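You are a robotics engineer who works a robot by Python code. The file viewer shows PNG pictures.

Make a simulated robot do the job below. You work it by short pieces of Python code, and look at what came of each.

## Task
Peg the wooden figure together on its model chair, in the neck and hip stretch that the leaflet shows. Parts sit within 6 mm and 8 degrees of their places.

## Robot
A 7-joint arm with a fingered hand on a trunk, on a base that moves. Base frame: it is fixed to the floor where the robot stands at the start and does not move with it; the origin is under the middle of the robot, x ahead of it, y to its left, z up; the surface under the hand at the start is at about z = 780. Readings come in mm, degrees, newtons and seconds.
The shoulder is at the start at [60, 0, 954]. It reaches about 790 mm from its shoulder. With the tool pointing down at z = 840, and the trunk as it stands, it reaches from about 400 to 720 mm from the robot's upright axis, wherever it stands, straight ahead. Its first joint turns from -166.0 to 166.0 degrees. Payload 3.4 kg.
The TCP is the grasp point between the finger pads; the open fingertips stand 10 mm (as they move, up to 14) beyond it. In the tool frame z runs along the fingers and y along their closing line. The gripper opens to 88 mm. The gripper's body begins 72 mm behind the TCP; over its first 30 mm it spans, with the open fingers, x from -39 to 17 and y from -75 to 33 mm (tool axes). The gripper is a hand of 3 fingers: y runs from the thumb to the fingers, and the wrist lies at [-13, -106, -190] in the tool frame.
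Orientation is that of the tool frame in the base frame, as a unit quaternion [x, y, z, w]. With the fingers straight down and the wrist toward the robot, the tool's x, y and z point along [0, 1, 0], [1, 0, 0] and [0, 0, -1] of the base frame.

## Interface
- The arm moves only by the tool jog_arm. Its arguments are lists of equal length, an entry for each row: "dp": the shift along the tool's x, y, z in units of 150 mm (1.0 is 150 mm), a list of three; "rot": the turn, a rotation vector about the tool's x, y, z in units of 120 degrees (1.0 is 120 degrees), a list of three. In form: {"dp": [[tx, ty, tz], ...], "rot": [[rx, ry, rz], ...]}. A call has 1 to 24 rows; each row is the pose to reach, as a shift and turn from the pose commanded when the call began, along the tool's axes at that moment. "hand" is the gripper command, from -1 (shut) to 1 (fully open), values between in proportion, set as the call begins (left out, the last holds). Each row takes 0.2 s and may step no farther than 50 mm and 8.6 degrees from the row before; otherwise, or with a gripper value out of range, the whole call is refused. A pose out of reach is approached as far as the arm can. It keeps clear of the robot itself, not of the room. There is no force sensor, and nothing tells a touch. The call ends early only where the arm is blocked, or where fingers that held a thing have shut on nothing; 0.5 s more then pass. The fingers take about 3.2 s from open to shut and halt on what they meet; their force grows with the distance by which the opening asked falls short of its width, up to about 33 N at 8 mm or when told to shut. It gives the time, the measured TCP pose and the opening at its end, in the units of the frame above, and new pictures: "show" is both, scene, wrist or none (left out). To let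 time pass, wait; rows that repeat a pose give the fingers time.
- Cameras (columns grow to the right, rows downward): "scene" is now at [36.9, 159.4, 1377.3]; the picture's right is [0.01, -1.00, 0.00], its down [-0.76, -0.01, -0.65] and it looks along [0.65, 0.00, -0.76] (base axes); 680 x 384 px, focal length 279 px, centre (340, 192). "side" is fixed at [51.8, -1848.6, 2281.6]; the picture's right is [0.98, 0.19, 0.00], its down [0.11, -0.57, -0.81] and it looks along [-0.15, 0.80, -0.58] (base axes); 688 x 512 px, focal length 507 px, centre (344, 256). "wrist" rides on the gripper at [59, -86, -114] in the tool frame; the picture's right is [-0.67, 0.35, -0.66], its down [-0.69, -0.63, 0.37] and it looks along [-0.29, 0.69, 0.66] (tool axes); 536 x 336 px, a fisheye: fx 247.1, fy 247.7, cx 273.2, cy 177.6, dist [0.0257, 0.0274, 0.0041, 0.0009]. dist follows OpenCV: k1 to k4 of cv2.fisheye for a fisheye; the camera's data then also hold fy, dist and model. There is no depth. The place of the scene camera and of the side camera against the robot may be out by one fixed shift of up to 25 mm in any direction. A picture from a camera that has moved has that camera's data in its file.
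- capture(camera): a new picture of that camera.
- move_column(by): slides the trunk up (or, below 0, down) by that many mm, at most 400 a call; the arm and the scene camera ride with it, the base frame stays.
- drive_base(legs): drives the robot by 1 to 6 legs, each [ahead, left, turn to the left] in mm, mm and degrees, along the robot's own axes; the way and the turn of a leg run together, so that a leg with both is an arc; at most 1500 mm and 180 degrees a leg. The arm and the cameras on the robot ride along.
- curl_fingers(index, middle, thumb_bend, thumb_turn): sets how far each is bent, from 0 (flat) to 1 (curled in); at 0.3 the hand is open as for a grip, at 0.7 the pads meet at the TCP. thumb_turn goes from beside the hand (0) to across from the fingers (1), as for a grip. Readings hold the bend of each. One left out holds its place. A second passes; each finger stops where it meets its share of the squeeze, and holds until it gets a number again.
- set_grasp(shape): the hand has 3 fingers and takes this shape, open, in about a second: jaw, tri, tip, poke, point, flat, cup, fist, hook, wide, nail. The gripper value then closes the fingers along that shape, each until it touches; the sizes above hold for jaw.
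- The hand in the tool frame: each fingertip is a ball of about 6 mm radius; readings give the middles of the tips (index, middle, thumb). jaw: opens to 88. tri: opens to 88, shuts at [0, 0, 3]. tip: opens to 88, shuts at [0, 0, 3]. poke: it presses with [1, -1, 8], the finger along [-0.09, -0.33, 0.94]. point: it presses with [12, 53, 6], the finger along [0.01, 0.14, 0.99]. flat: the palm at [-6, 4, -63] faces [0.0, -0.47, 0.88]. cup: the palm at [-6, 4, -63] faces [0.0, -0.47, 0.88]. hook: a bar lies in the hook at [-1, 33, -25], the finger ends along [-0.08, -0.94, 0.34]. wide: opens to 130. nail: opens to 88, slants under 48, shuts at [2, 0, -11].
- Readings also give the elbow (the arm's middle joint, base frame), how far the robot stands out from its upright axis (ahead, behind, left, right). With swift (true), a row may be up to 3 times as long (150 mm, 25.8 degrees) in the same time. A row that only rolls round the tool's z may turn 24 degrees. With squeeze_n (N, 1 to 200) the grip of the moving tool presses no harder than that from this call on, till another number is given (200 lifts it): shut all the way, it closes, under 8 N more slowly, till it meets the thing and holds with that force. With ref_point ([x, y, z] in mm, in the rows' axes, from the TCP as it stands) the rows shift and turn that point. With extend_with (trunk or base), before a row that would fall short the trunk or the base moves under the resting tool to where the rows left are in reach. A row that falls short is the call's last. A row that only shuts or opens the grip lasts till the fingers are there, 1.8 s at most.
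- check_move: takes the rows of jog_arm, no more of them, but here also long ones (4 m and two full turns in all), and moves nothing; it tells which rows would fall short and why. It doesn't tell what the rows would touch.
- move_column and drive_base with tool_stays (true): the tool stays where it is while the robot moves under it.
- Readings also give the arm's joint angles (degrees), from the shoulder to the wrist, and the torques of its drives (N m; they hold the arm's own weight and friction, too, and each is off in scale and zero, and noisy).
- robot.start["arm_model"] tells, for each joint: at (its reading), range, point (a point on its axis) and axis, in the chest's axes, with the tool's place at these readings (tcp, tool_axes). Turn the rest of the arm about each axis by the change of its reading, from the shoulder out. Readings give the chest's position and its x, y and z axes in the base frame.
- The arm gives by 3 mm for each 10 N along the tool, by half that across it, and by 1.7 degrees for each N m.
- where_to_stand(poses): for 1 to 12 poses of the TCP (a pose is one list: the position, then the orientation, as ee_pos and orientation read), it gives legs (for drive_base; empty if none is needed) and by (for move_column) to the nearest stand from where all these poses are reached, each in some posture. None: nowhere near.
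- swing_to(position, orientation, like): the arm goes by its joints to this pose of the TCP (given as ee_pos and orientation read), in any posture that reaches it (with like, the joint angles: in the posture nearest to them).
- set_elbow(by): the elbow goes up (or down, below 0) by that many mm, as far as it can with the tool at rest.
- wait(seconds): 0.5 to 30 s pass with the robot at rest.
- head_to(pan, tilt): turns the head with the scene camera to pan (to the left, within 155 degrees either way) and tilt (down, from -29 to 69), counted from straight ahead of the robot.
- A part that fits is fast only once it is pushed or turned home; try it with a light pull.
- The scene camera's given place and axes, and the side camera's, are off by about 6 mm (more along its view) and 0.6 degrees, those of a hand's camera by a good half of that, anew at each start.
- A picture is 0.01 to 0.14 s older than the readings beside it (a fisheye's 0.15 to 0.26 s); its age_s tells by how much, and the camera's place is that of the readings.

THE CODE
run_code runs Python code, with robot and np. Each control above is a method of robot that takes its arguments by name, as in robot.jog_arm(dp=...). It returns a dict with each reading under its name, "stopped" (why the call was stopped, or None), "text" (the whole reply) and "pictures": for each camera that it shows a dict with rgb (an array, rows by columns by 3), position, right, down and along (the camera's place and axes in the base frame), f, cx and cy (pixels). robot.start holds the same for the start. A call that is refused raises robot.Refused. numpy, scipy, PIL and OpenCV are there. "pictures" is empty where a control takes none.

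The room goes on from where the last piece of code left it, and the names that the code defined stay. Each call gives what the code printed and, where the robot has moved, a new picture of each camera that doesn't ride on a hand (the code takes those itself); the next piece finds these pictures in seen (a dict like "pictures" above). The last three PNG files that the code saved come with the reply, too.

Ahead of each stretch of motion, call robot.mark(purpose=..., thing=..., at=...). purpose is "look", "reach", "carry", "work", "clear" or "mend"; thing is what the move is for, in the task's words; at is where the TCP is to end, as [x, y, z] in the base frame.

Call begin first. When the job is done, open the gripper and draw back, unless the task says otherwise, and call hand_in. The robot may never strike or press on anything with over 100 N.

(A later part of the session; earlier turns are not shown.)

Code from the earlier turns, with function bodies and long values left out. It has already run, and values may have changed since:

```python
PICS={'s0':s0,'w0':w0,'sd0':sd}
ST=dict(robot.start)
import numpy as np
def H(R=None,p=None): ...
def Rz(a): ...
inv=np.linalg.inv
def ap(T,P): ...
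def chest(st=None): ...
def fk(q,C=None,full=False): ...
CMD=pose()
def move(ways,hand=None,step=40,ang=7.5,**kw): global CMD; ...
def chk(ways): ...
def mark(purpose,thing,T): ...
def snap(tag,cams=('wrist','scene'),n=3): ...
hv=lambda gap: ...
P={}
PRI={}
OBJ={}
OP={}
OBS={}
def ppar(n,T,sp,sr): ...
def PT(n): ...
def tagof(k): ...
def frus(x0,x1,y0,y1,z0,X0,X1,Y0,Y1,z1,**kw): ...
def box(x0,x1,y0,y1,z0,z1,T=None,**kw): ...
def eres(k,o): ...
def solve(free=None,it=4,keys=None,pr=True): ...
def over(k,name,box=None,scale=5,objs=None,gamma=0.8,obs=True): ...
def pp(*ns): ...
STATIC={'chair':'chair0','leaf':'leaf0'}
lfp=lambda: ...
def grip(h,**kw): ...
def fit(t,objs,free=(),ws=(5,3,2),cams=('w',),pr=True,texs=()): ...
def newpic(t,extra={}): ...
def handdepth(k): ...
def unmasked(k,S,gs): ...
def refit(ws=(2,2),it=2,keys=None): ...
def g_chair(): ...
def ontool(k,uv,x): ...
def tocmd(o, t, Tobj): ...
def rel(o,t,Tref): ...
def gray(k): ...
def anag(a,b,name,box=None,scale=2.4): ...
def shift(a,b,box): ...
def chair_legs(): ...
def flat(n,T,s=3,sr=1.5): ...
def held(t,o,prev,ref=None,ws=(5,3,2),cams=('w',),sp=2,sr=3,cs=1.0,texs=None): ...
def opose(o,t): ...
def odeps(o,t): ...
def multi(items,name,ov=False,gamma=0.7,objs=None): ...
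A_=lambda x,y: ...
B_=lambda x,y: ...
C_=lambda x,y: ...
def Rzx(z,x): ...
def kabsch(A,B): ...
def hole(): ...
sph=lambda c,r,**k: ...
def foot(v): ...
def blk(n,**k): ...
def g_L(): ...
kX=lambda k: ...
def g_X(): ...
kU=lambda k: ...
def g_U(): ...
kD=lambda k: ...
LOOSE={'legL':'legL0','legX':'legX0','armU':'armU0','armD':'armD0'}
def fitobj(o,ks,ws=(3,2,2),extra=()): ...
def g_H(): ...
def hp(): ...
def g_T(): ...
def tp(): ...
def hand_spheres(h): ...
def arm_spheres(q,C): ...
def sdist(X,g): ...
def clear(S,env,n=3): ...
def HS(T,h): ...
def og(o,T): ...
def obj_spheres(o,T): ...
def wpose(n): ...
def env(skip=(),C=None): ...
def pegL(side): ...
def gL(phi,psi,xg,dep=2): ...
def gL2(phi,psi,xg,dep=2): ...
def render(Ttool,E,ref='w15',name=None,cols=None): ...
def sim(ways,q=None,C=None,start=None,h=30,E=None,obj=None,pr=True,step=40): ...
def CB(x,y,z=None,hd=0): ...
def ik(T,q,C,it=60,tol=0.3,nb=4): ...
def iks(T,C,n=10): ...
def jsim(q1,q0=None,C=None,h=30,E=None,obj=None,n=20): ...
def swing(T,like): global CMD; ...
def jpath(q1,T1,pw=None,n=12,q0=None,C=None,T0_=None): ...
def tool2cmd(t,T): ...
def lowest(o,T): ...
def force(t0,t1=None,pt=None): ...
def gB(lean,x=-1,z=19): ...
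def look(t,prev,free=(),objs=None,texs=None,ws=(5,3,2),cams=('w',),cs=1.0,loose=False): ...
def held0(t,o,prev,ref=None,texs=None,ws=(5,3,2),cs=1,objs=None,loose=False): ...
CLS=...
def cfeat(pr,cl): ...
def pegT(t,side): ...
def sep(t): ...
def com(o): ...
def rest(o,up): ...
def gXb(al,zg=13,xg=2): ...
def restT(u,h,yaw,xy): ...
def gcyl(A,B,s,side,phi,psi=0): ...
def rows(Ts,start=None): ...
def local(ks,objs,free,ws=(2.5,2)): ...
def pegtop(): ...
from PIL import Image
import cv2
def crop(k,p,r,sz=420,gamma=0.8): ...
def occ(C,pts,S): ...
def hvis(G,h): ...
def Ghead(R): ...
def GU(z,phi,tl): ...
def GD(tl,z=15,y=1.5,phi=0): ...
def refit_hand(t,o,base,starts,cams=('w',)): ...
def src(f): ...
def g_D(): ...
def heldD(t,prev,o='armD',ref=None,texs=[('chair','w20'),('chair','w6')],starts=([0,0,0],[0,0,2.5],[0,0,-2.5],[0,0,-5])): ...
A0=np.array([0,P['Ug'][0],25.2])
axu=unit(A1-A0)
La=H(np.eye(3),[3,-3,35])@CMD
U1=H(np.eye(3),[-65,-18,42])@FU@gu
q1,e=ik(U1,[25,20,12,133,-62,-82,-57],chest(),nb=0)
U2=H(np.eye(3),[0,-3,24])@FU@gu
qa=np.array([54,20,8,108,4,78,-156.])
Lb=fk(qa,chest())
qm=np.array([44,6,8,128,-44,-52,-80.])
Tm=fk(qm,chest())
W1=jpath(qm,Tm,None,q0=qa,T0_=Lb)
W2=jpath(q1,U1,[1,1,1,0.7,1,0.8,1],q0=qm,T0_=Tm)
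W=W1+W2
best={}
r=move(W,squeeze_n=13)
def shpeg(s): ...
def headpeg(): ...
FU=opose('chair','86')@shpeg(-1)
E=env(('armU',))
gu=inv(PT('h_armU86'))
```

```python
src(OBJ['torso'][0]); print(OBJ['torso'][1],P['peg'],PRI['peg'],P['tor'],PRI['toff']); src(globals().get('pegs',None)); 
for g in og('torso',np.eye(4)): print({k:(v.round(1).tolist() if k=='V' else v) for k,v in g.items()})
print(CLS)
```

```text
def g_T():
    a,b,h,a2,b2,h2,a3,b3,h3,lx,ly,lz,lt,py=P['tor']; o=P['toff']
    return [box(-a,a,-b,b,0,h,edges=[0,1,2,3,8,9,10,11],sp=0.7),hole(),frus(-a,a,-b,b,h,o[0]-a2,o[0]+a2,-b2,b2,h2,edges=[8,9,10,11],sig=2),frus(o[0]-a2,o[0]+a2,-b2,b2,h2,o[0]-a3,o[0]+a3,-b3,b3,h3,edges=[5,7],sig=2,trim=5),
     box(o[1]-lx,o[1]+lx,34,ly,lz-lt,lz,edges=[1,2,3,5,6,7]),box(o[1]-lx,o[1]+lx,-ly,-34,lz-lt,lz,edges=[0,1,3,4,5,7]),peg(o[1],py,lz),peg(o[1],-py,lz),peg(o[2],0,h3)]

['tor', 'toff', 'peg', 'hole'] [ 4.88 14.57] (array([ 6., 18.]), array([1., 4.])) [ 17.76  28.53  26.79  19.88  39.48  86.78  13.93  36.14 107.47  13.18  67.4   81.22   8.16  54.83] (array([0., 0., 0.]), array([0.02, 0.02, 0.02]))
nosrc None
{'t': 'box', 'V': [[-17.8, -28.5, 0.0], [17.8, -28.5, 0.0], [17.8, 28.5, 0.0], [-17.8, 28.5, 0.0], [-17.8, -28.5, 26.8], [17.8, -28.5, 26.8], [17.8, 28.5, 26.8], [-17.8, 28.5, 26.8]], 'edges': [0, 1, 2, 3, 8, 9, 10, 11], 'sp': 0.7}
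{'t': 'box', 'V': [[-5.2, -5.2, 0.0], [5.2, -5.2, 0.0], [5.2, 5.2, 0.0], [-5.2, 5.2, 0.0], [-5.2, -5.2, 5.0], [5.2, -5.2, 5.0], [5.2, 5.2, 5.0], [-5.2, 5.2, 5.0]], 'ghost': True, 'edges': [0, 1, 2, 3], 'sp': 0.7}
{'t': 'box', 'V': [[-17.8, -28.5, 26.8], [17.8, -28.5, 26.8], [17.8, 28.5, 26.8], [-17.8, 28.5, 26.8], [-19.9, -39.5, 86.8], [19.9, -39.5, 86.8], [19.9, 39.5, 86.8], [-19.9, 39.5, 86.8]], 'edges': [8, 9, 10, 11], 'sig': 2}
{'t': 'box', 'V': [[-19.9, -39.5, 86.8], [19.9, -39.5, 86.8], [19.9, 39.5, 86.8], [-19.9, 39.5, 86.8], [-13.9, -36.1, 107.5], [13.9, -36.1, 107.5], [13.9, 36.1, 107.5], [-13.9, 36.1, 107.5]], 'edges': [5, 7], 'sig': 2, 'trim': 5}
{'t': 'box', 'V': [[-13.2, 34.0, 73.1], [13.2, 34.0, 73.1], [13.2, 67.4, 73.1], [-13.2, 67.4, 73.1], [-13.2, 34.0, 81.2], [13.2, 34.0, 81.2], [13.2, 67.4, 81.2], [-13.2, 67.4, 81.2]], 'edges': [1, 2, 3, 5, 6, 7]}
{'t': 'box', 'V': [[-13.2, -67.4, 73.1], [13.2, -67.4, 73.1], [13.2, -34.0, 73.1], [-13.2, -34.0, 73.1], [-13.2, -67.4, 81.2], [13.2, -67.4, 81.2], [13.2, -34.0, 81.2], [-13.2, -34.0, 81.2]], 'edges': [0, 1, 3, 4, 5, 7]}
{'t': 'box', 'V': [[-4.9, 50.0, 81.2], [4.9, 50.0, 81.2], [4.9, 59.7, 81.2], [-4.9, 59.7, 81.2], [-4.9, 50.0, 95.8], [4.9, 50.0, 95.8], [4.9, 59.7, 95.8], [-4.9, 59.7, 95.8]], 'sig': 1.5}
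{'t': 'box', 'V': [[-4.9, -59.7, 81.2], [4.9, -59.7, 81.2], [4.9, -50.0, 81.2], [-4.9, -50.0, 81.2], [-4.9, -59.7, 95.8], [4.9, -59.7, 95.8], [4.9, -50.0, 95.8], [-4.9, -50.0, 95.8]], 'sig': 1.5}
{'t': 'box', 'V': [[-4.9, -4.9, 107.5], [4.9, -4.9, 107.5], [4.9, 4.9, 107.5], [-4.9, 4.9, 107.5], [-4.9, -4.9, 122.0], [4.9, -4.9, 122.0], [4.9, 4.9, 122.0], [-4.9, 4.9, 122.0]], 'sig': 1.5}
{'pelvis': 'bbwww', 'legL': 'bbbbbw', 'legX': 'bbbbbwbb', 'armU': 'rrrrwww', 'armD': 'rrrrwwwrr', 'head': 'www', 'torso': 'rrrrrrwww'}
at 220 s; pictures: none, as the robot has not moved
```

```python
P['speg']=np.array([4.88,15.8,13.2,12.6,8.2]); PRI['speg']=(P['speg'].copy(),np.array([0.15,1,0.4,0.4,0.5]))
def g_sh():
    w,h,lx,ly,lt=P['speg']; a,b,h1,a2,b2,h2,a3,b3,h3,_,_,lz,_,py=P['tor']
    return [box(-lx,lx,-ly,20,-lt,0,edges=[0,1,3,4,5,7,8,9]),box(-w,w,-w,w,0,h,sp=0.5),
      frus(-a,a,py-b,py+b,h1-lz,-a2,a2,py-b2,py+b2,h2-lz,nofit=True),frus(-a2,a2,py-b2,py+b2,h2-lz,-a3,a3,py-b3,py+b3,h3-lz,nofit=True),box(-a,a,py-b,py+b,-lz,h1-lz,nofit=True)]
OBJ['sh']=(g_sh,['speg']); CLS['sh']='rwrrr'
ppar('m_sh',PT('m_torso')@H(Rz(0.5),[0,0,0])@H(np.eye(3),[0,-P['tor'][13],P['tor'][11]]),1.2,[0.4,0.4,1.5])
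STATIC.pop('torso'); STATIC['sh']='m_sh'; OP.pop(('torso','86')); OP[('sh','86')]='m_sh'
for k in ('w86','s86'): OBS.pop((k,'torso'),None)
for i in range(2): fit('86',['armU']+list(STATIC),['h_armU86','chair86','m_sh','speg','m_head2','m_armD2'],ws=(3,2),cams=('w','s'),pr=False)
pp('m_sh','speg','m_head2'); print(P['m_sh'],rel('armU','86',opose('sh','86')))
FU=opose('sh','86')
Ws=[(tocmd('armU','86',FU@H(np.eye(3),[-22,-8,30])),22),(tocmd('armU','86',FU@H(np.eye(3),[-1,-4,27])),11),(tocmd('armU','86',FU@H(np.eye(3),[0,-1,22])),4)]
r=chk(Ws)
if 'every row' in r['text']:
    move(Ws); snap(87); print(ST['fingertips'])
    heldD('87','86',o='armU',ref=PT('m_sh'),texs=[('chair','w20')],starts=([0,0,0],[0,0,3],[0,0,-3],[0,0,-6]))
    fit('87',['armU']+list(STATIC),['h_armU87','m_sh','speg'],ws=(2,2),cams=('w','s'),pr=False); print(P['m_sh'],P['speg'],rel('armU','87',opose('sh','87')))
    over('w87','a.png',(130,80,340,290),5); over('s87','b.png',(300,90,420,210),8)
```

```text
m_sh [ -1.76 -54.23 122.36   0.24   0.59   0.22] +- [0.5  0.37 0.15 0.28 0.31 0.68]
speg [ 4.93 15.56 13.7  12.72  7.81] +- [0.05 0.17 0.28 0.21 0.12]
m_head2 [ -0.21   1.02 149.4    2.48   0.14  -0.65] +- [0.37 0.39 0.21 0.47 0.47 0.53]
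[ 0.61 -0.17  0.2   0.05  0.02  1.67] [-64.08 -13.98  46.54   6.33   1.44  -2.76]
every row is in reach
fingertips at the last pose, as now bent (base frame): [[788.0, 431.0, 1085.0], [789.0, 427.0, 1098.0], [805.0, 409.0, 1083.0]]
t 222.1 pos [ 896.31   61.01 1086.5 ] err [ 1.31 -0.55  1.36  0.18  0.22 -0.03] gap 12.7 q [49.5, 41.3, 46.7, 113.3, -76.5, -63.2, -59.9]
[[4.8, 11.1, 3.0], [-8.9, 9.8, 2.5], [-0.6, -16.2, 2.2]]
rel [-1.18  0.96 21.72  0.75 -0.17  1.14] slip [-0.12 -0.42 -0.52 -0.55 -0.09  0.44] tool [-0.46  0.31 -0.28] chair [902.74 123.48  -0.44] {'w87armU': 0.36, 'w87chair': 0.48, 'w87leaf': 0.13, 'w87pelvis': 0.85, 'w87legL': 0.54, 'w87legX': 0.72, 'w87head': 0.58, 'w87armD': 0.49, 'w87sh': 0.5, 's87armU': 0.37, 's87chair': 0.19, 's87leaf': 0.19, 's87pelvis': 0.91, 's87legL': 0.49, 's87legX': 0.6, 's87head': 0.31, 's87armD': 0.3, 's87sh': 0.76}
[ 0.4  -0.35 -0.15 -0.67  0.05  1.79] [ 4.87 15.67 13.72 12.61  7.59] [-0.98  0.96 22.    1.52 -0.23  0.99]
at 222 s; pictures: scene, side, a.png, b.png
```

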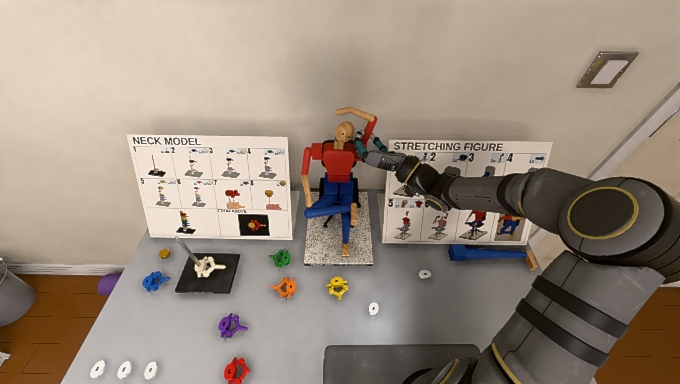

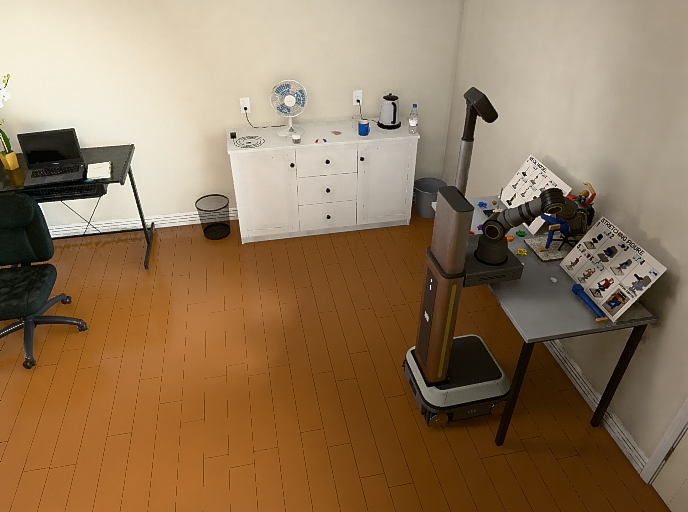

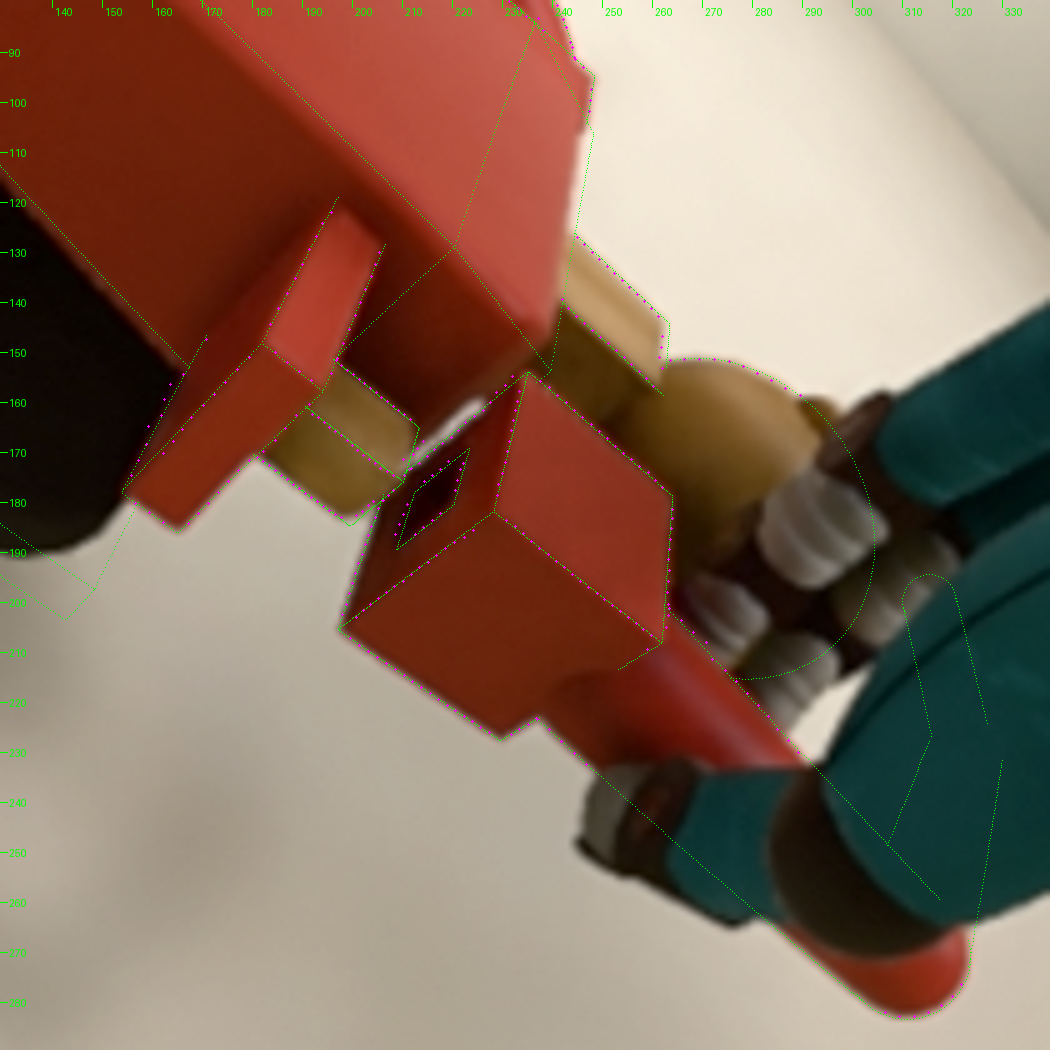

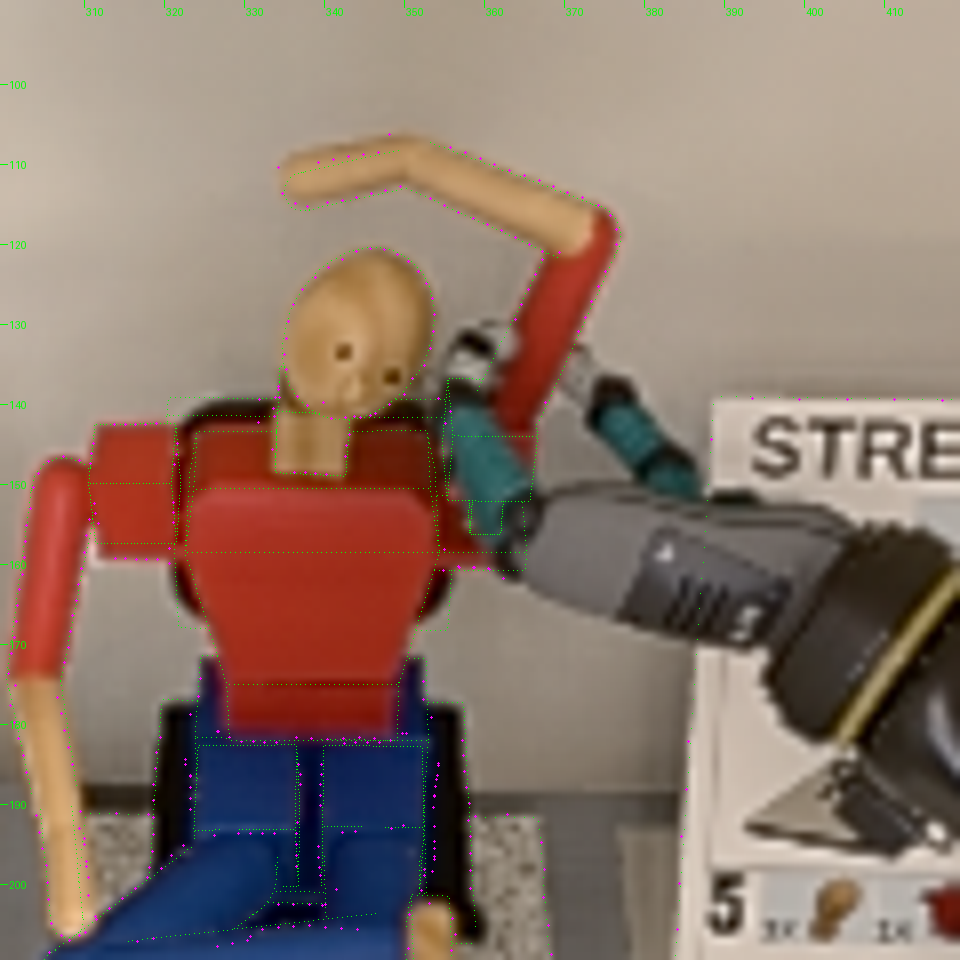

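```python
def joint(ts):
    ks=[c+t for t in ts for c in 'ws']
    solve(['m_sh','speg','m_head2','m_armD2']+[a+t for t in ts for a in ('tool','cs','h_armU')]+['chair86'],it=3,keys=ks,pr=False)
    for t in ts: print(t,rel('armU',t,opose('sh',t)),PT('h_armU'+t)[:3,3],PT('tool'+t)[:3,3]-PICS['w'+t]['cmd'][:3,3])
OP[('chair','87')]='chair86'; joint(['86','87'])
FU=opose('sh','87')
move([(tocmd('armU','87',FU@H(np.eye(3),[0,0,21])),8),(tocmd('armU','87',FU@H(np.eye(3),[0,0,18])),8)]); snap(88)
heldD('88','87',o='armU',ref=PT('m_sh'),texs=[('chair','w20')],starts=([0,0,0],[0,0,2],[0,0,-2]))
OP[('chair','88')]='chair86'; joint(['86','87','88'])
over('w88','a.png',(150,110,280,240),8)
```

```text
86 [-63.89 -14.01  46.47   6.86   1.36  -2.9 ] [42.13 -2.46  2.89] [ 1.73 -1.73  1.73]
87 [-1.08  0.89 21.9   1.28 -0.23  0.89] [42.02 -2.51  2.48] [ 0.77 -0.01  1.37]
t 222.9 pos [ 895.45   60.08 1082.8 ] err [-0.63 -1.58  1.39 -0.   -0.21 -0.1 ] gap 12.7 q [49.2, 40.9, 46.5, 113.8, -75.6, -62.1, -61.5]
rel [ 0.19 -0.21 18.92 -0.48 -0.92  0.27] slip [ 0.12 -0.38 -0.24 -0.45 -0.42 -0.72] tool [0.08 1.52 1.  ] chair [902.6  123.17  -0.5 ] {'w88armU': 0.27, 'w88chair': 0.5, 'w88leaf': 0.17, 'w88pelvis': 0.81, 'w88legL': 0.36, 'w88legX': 0.62, 'w88head': 0.25, 'w88armD': 0.53, 'w88sh': 0.27, 's88armU': 0.27, 's88chair': 0.18, 's88leaf': 0.17, 's88pelvis': 0.66, 's88legL': 0.49, 's88legX': 0.62, 's88head': 0.28, 's88armD': 0.26, 's88sh': 0.64}
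86 [-63.79 -14.26  46.41   7.12   1.32  -2.77] [42.14 -2.47  2.87] [ 1.75 -1.69  1.69]
87 [-1.06  0.87 21.96  1.52 -0.27  1.  ] [42.02 -2.52  2.46] [ 0.74 -0.01  1.34]
88 [ 0.15 -0.29 18.96 -0.23 -0.98  0.35] [42.09 -3.4   2.56] [0.34 0.4  2.44]
at 223 s; pictures: scene, side, a.png
```

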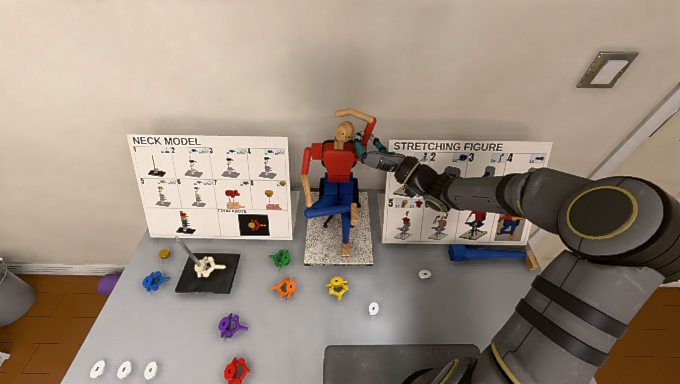

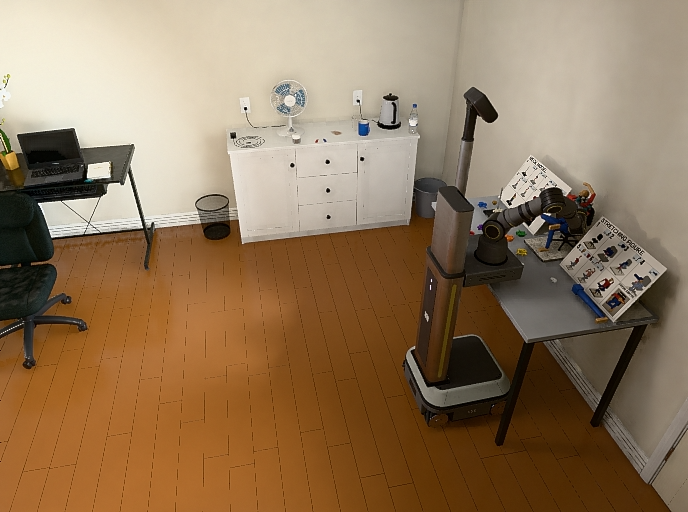

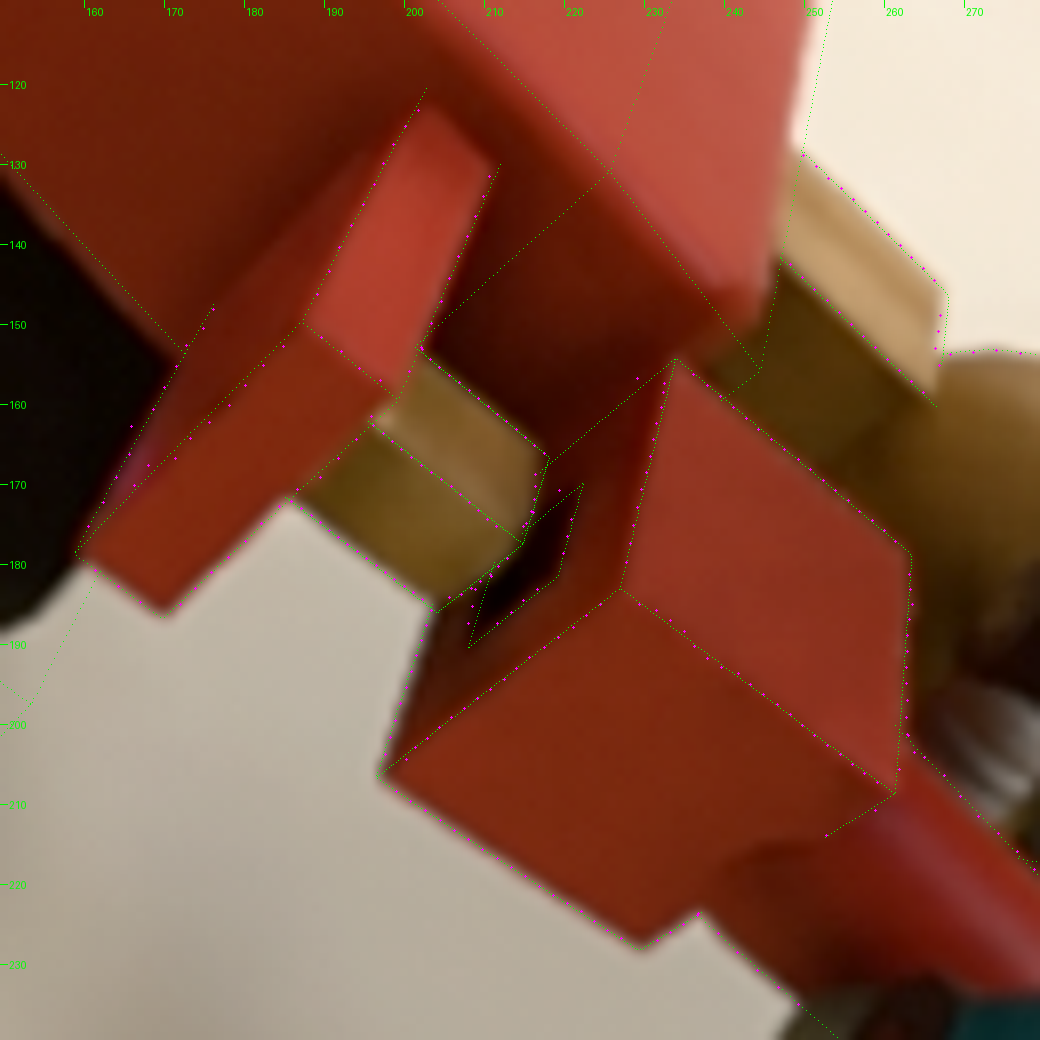

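```python
FU=opose('sh','88'); T0c=CMD.copy(); ax=np.array([0.005,0,1.])
move([(H(np.eye(3),-ax*7)@T0c,2.4)]); snap(89)
heldD('89','88',o='armU',ref=PT('m_sh'),texs=[('chair','w20')],starts=([0,0,0],[0,0,2],[0,0,-2])); print(force('88'))
over('w89','a.png',(150,110,280,240),8)
```

```text
t 224.2 pos [ 895.9    61.09 1076.3 ] err [-0.14 -0.57  1.89 -0.01 -0.23  0.05] gap 12.7 q [48.7, 42.0, 45.9, 113.7, -75.9, -62.3, -62.3]
rel [ 0.37 -0.12 11.19  0.53 -0.95  0.56] slip [-0.18  0.28  0.42  0.03 -0.24  0.9 ] tool [-0.1   0.48 -0.53] chair [902.63 123.26  -0.59] {'w89armU': 0.28, 'w89chair': 0.7, 'w89leaf': 0.13, 'w89pelvis': 0.64, 'w89legL': 0.76, 'w89legX': 1.15, 'w89head': 0.38, 'w89armD': 0.44, 'w89sh': 0.43, 's89armU': 0.49, 's89chair': 0.18, 's89leaf': 0.2, 's89pelvis': 1.25, 's89legL': 0.52, 's89legX': 0.54, 's89head': 0.26, 's89armD': 0.32, 's89sh': 0.4}
[-0.21  0.24  0.12]
at 224 s; pictures: scene, side, a.png
```

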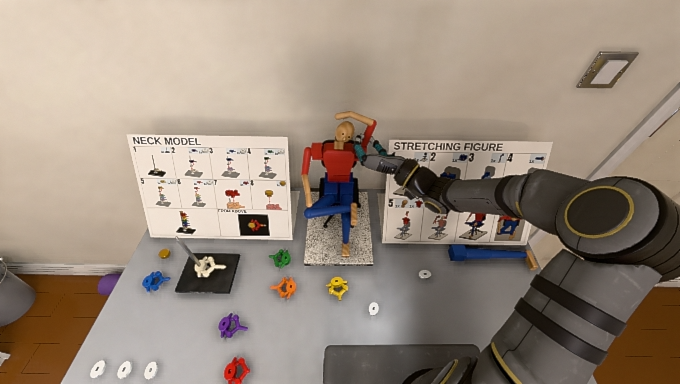

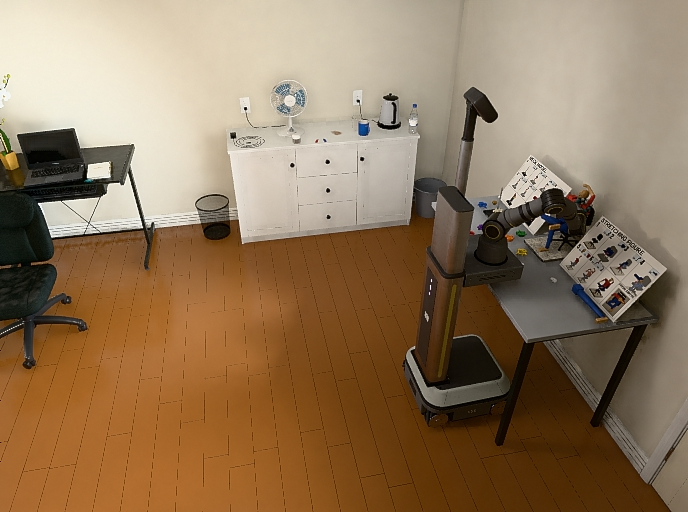

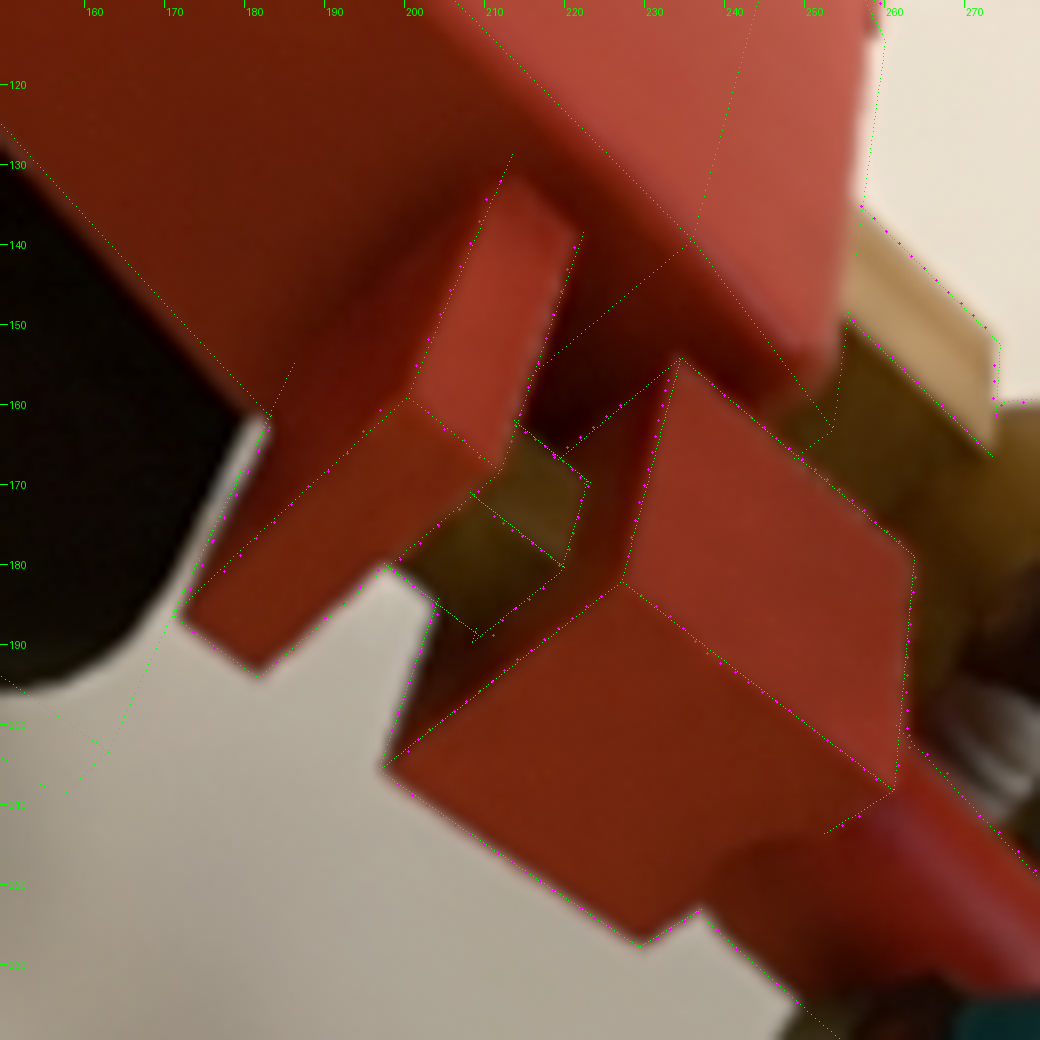

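```python
T0c=CMD.copy()
move([(H(np.eye(3),-ax*9.5)@T0c,3.3),(H(np.eye(3),-ax*13.7)@T0c,2.2)]); snap(90)
heldD('90','89',o='armU',ref=PT('m_sh'),texs=[('chair','w20')],starts=([0,0,0],[0,0,2],[0,0,-2])); print(force('88'),ST['fingertips'])
over('w90','a.png',(150,110,300,260),7); over('s90','b.png',(300,90,420,210),8)
ppar('m_armU',inv(opose('chair','90'))@opose('armU','90'),0.7,2)
Ef={o:og(o,opose(o,'90')) for o in ('head','armU','sh','armD')}; T=PT('tool90')
for h in (19,20,21,22):
    print(h,[clear(HS(T@H(np.eye(3),[0,dy,-d]),h),Ef,3) for d,dy in ((0,0),(5,-1.5),(15,-1.5))])
print(ap(PT('h_armU90'),A0+axu*19))
```

```text
t 225.4 pos [ 895.64   60.98 1064.4 ] err [-0.34 -0.67  3.69  0.08 -0.31 -0.  ] gap 12.7 q [47.9, 44.0, 44.9, 113.4, -76.2, -62.8, -64.1]
rel [ 0.32 -0.51  1.2   0.03 -0.13  0.75] slip [-0.83  0.5   0.81  0.13  1.05 -0.44] tool [-0.12  0.53  0.31] chair [902.43 123.65  -0.78] {'w90armU': 0.35, 'w90chair': 1.8, 'w90leaf': 0.22, 'w90pelvis': 0.88, 'w90legL': 0.69, 'w90legX': 1.7, 'w90head': 0.45, 'w90armD': 0.92, 'w90sh': 0.88, 's90armU': 0.49, 's90chair': 0.24, 's90leaf': 0.25, 's90pelvis': 0.92, 's90legL': 0.47, 's90legX': 0.53, 's90head': 0.27, 's90armD': 0.41, 's90sh': 2.98}
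[ 0.88 -0.66  4.17] [[4.8, 11.1, 3.0], [-8.9, 9.8, 2.5], [-1.2, -15.9, 2.8]]
19 [[(0.1, 'armU', 28), (9.3, 'sh', 2), (9.8, 'head', 16)], [(2.6, 'armU', 28), (11.0, 'sh', 1), (14.2, 'head', 16)], [(7.7, 'armU', 28), (15.7, 'sh', 0), (21.2, 'head', 15)]]
20 [[(1.1, 'armU', 28), (9.2, 'sh', 1), (9.3, 'head', 16)], [(3.5, 'armU', 28), (10.9, 'sh', 1), (13.7, 'head', 16)], [(8.5, 'armU', 28), (15.4, 'sh', 0), (20.6, 'head', 14)]]
21 [[(2.1, 'armU', 28), (8.8, 'head', 16), (9.2, 'sh', 1)], [(4.5, 'armU', 28), (10.8, 'sh', 1), (13.2, 'head', 15)], [(9.0, 'armU', 0), (15.1, 'sh', 0), (19.9, 'head', 14)]]
22 [[(3.1, 'armU', 28), (8.3, 'head', 16), (9.1, 'sh', 1)], [(5.4, 'armU', 28), (10.7, 'sh', 1), (12.6, 'head', 15)], [(9.4, 'armU', 0), (14.9, 'sh', 0), (19.2, 'head', 14)]]
[-3.4  -2.53  4.14]
at 225 s; pictures: scene, side, a.png, b.png
```

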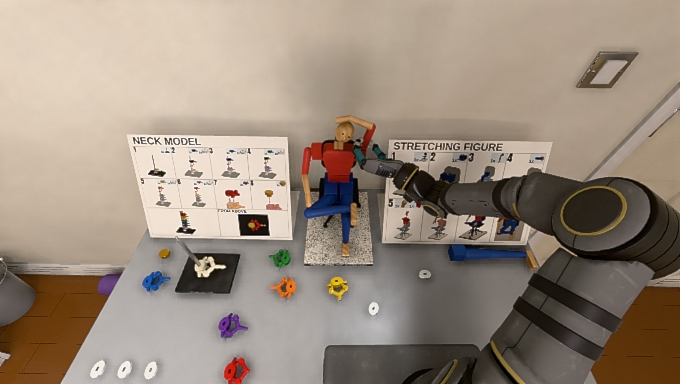

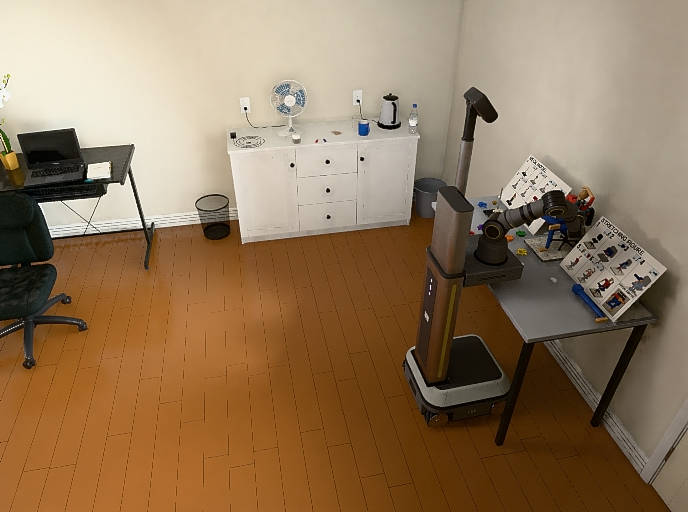

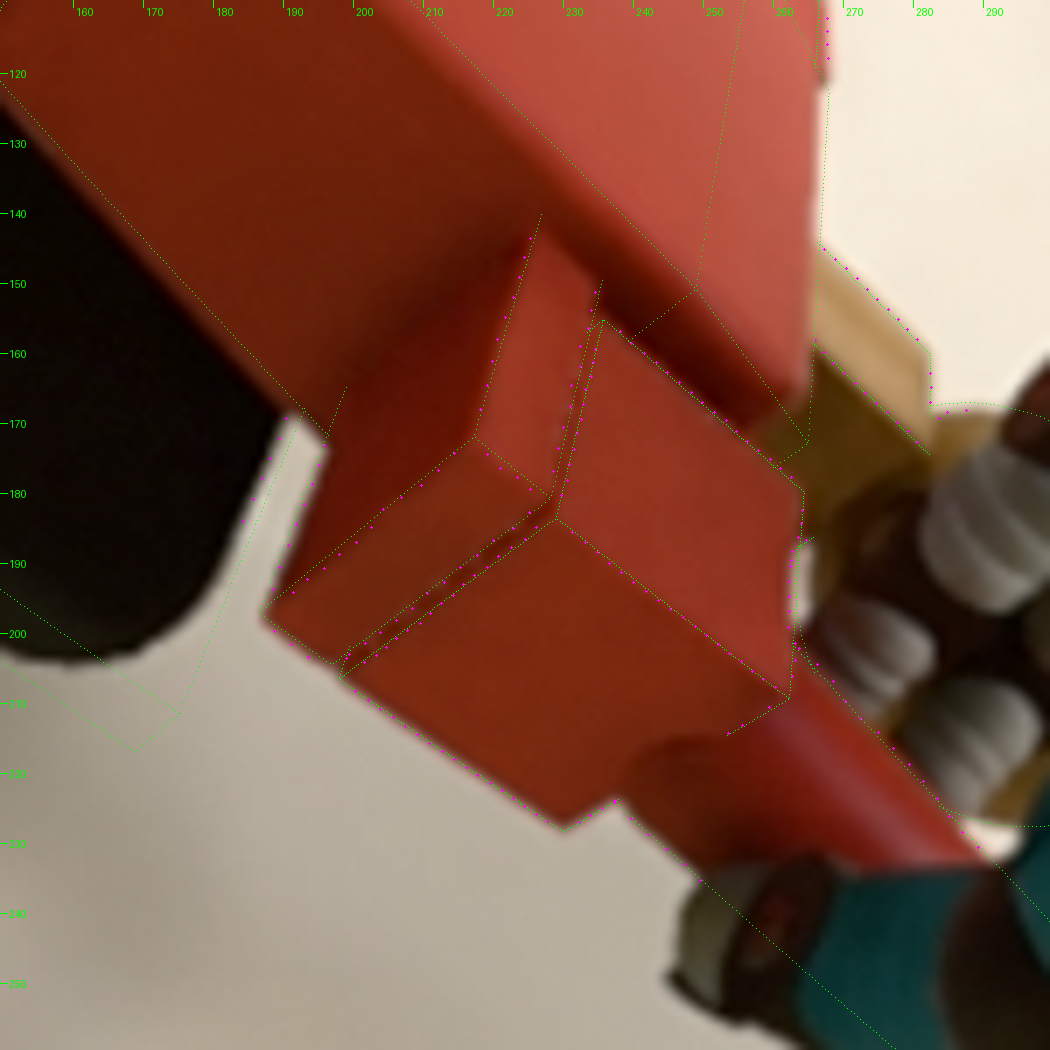

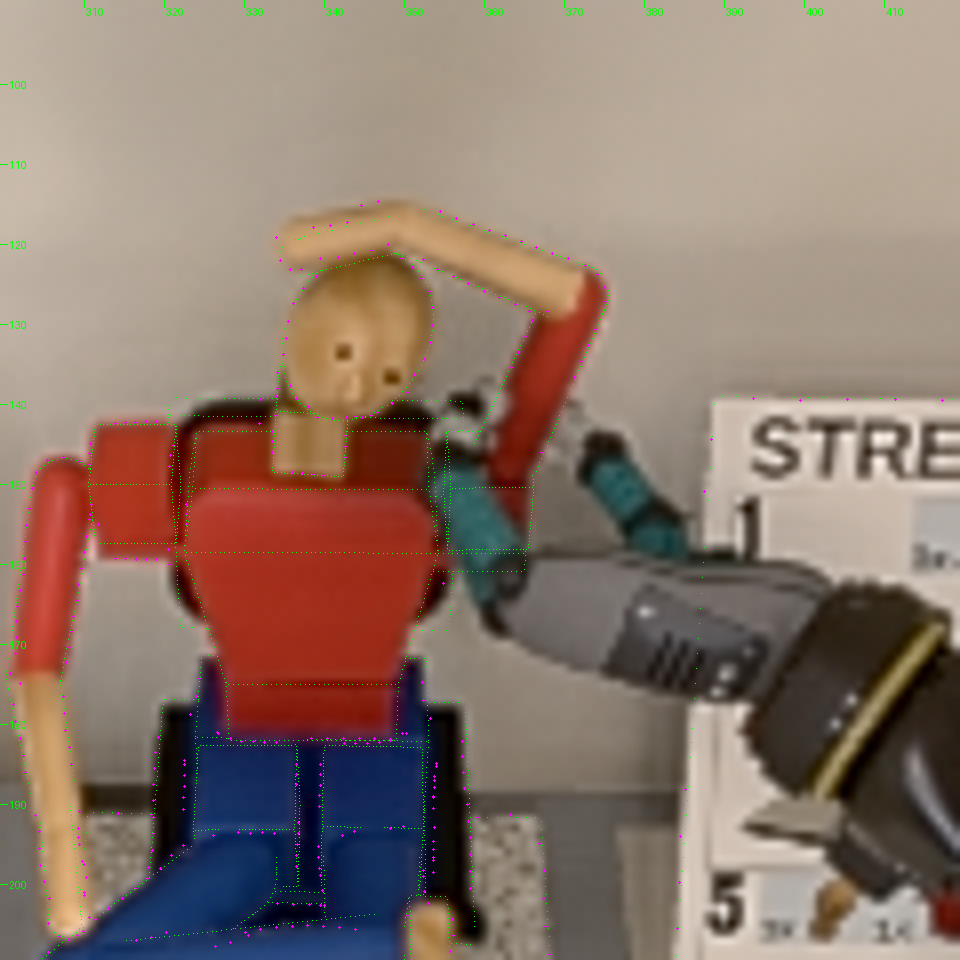

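```python
mark('work','press the raised arm home',H(np.eye(3),-ax*2)@CMD)
move([(H(np.eye(3),-ax*2.2)@CMD,1.2)]); snap(91)
heldD('91','90',o='armU',ref=PT('m_sh'),texs=[('chair','w20')],starts=([0,0,0],[0,0,2],[0,0,-2])); print(force('88'),ST['fingertips'])
a=[cv2.resize(PICS[k]['rgb'][130:240,175:285].astype(np.uint8),None,fx=6,fy=6,interpolation=cv2.INTER_CUBIC) for k in ('w90','w91')]
Image.fromarray((255*(np.hstack(a)/255.)**0.6).astype(np.uint8)).save('a.png')
```

```text
t 226.2 pos [ 896.06   60.47 1063.9 ] err [ 0.1  -1.19  5.39  0.06 -0.39 -0.04] gap 12.8 q [47.8, 44.4, 44.7, 113.3, -76.2, -63.0, -64.5]
rel [ 0.04 -0.67  0.93  0.27 -0.04  0.76] slip [-1.06 -0.12 -0.07  0.2   0.09  0.18] tool [-0.62  0.52  0.29] chair [902.47 123.64  -0.9 ] {'w91armU': 0.28, 'w91chair': 1.56, 'w91leaf': 0.08, 'w91pelvis': 0.85, 'w91legL': 0.6, 'w91legX': 1.68, 'w91head': 0.38, 'w91armD': 0.88, 'w91sh': 0.85, 's91armU': 0.4, 's91chair': 0.27, 's91leaf': 0.26, 's91pelvis': 0.83, 's91legL': 0.53, 's91legX': 0.69, 's91head': 0.38, 's91armD': 0.45, 's91sh': 0.47}
[ 1.8  -0.95  7.75] [[4.8, 11.1, 3.0], [-10.0, 10.6, 3.1], [-1.4, -16.0, 2.6]]
at 226 s; pictures: scene, side, a.png
```

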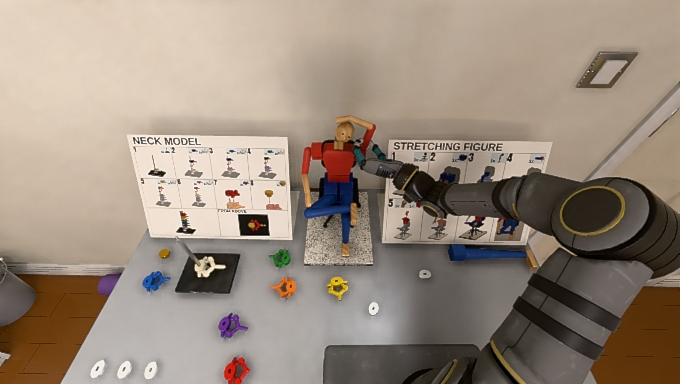

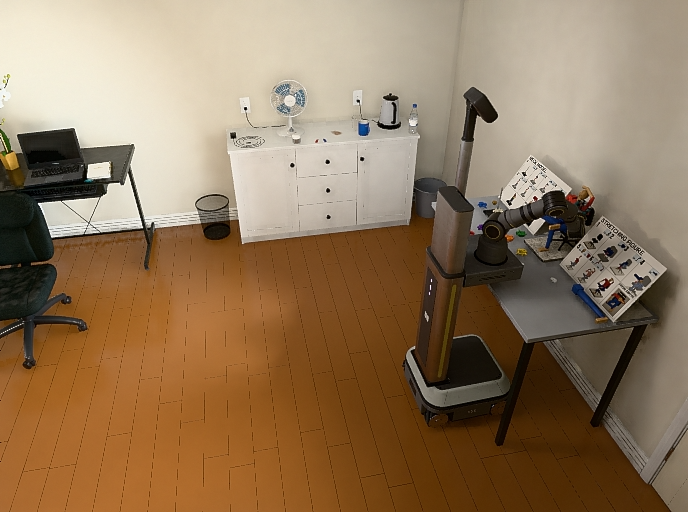

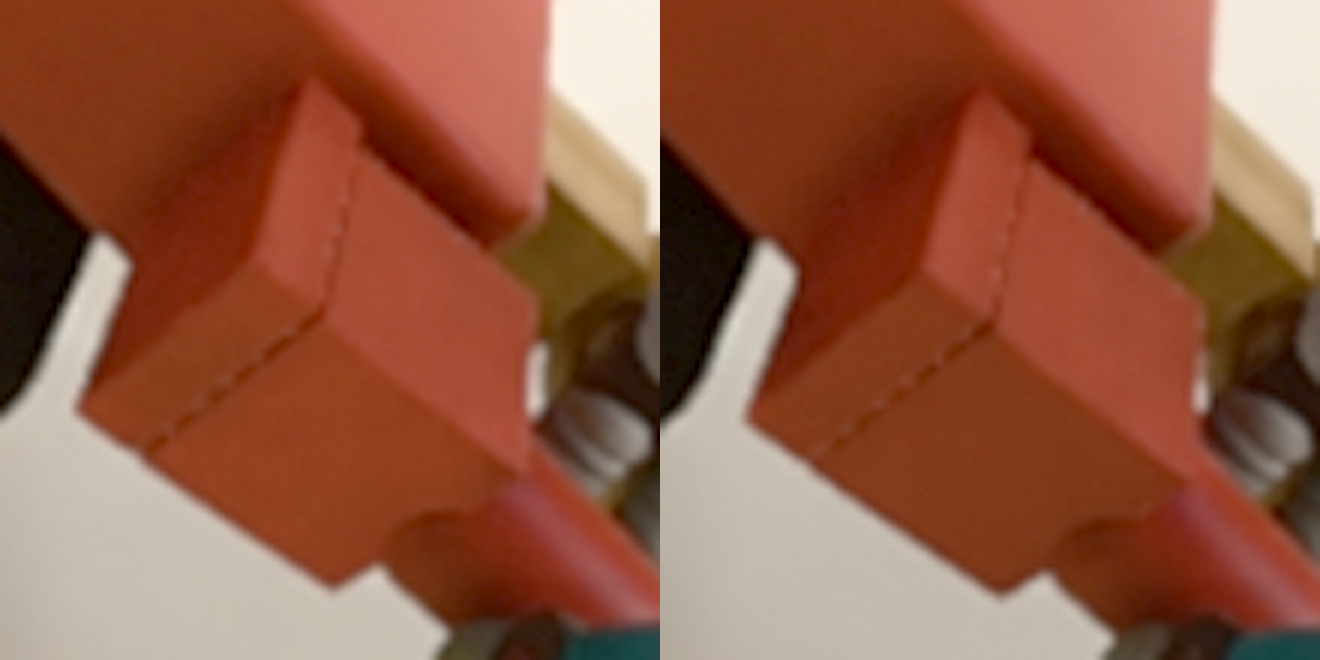

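```python
ppar('m_armU',inv(opose('chair','91'))@opose('armU','91'),0.8,2); STATIC['armU']='m_armU'; LOOSE.clear()
B_=H(np.eye(3),[0,0,4])@CMD
R0=B_@H(np.eye(3),[0,-1.5,-8]); R1=B_@H(np.eye(3),[0,-3,-55])
mark('clear','raised arm',R1)
r=chk([R0,R1])
grip(hv(33))
if ST['finger_gap']>29:
    move([(R0,9),(R1,16)]); snap(92)
    flat('chair92',opose('chair','86'),0.4,0.2); STATIC['chair']='chair92'; newpic('92')
    for i in range(2): fit('92',list(STATIC),['chair92','m_armU','m_sh','m_head2','m_armD2'],ws=(4,3,2),cams=('w','s'),pr=False)
    print(rel('armU','92',opose('sh','92'))); pp('m_armU','m_sh','m_head2','m_armD2','chair92')
    over('w92','a.png',(0,0,400,336),2.8)
```

```text
every row is in reach
fingertips at the last pose, as now bent (base frame): [[748.0, 394.0, 1056.0], [750.0, 390.0, 1071.0], [765.0, 372.0, 1057.0]]
t 227.5 stopped None gap 32.0 tips [[4.7, 21.9, 3.2], [-9.0, 22.2, 2.5], [-0.3, -22.8, 1.6]] err [0.35 0.12 1.29 0.1  0.09 0.01]
t 228.9 pos [ 844.24   43.15 1058.1 ] err [ 0.28 -1.08  0.63  0.1   0.09  0.01] gap 32.0 q [56.2, 38.1, 45.9, 125.4, -77.1, -68.1, -66.9]
[ 0.1   0.01  0.78 -0.71  1.19  0.98]
m_armU [ -0.91 -54.12 122.64  -0.8    1.21   0.84] +- [0.29 0.26 0.18 0.24 0.24 0.31]
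m_sh [ -1.01 -54.13 121.86  -0.09   0.02  -0.14] +- [0.58 0.51 0.21 0.32 0.28 0.73]
m_head2 [  0.92   1.4  148.9    2.07  -0.14  -1.32] +- [0.31 0.4  0.21 0.5  0.44 0.58]
m_armD2 [  1.74  56.16 123.12  -2.57  -2.76  -1.64] +- [0.28 0.32 0.21 0.37 0.23 0.42]
chair92 [901.93 123.05 901.55   0.18  -0.1   -0.62] +- [0.27 0.17 0.1  0.04 0.04 0.09]
at 229 s; pictures: scene, side, a.png
```

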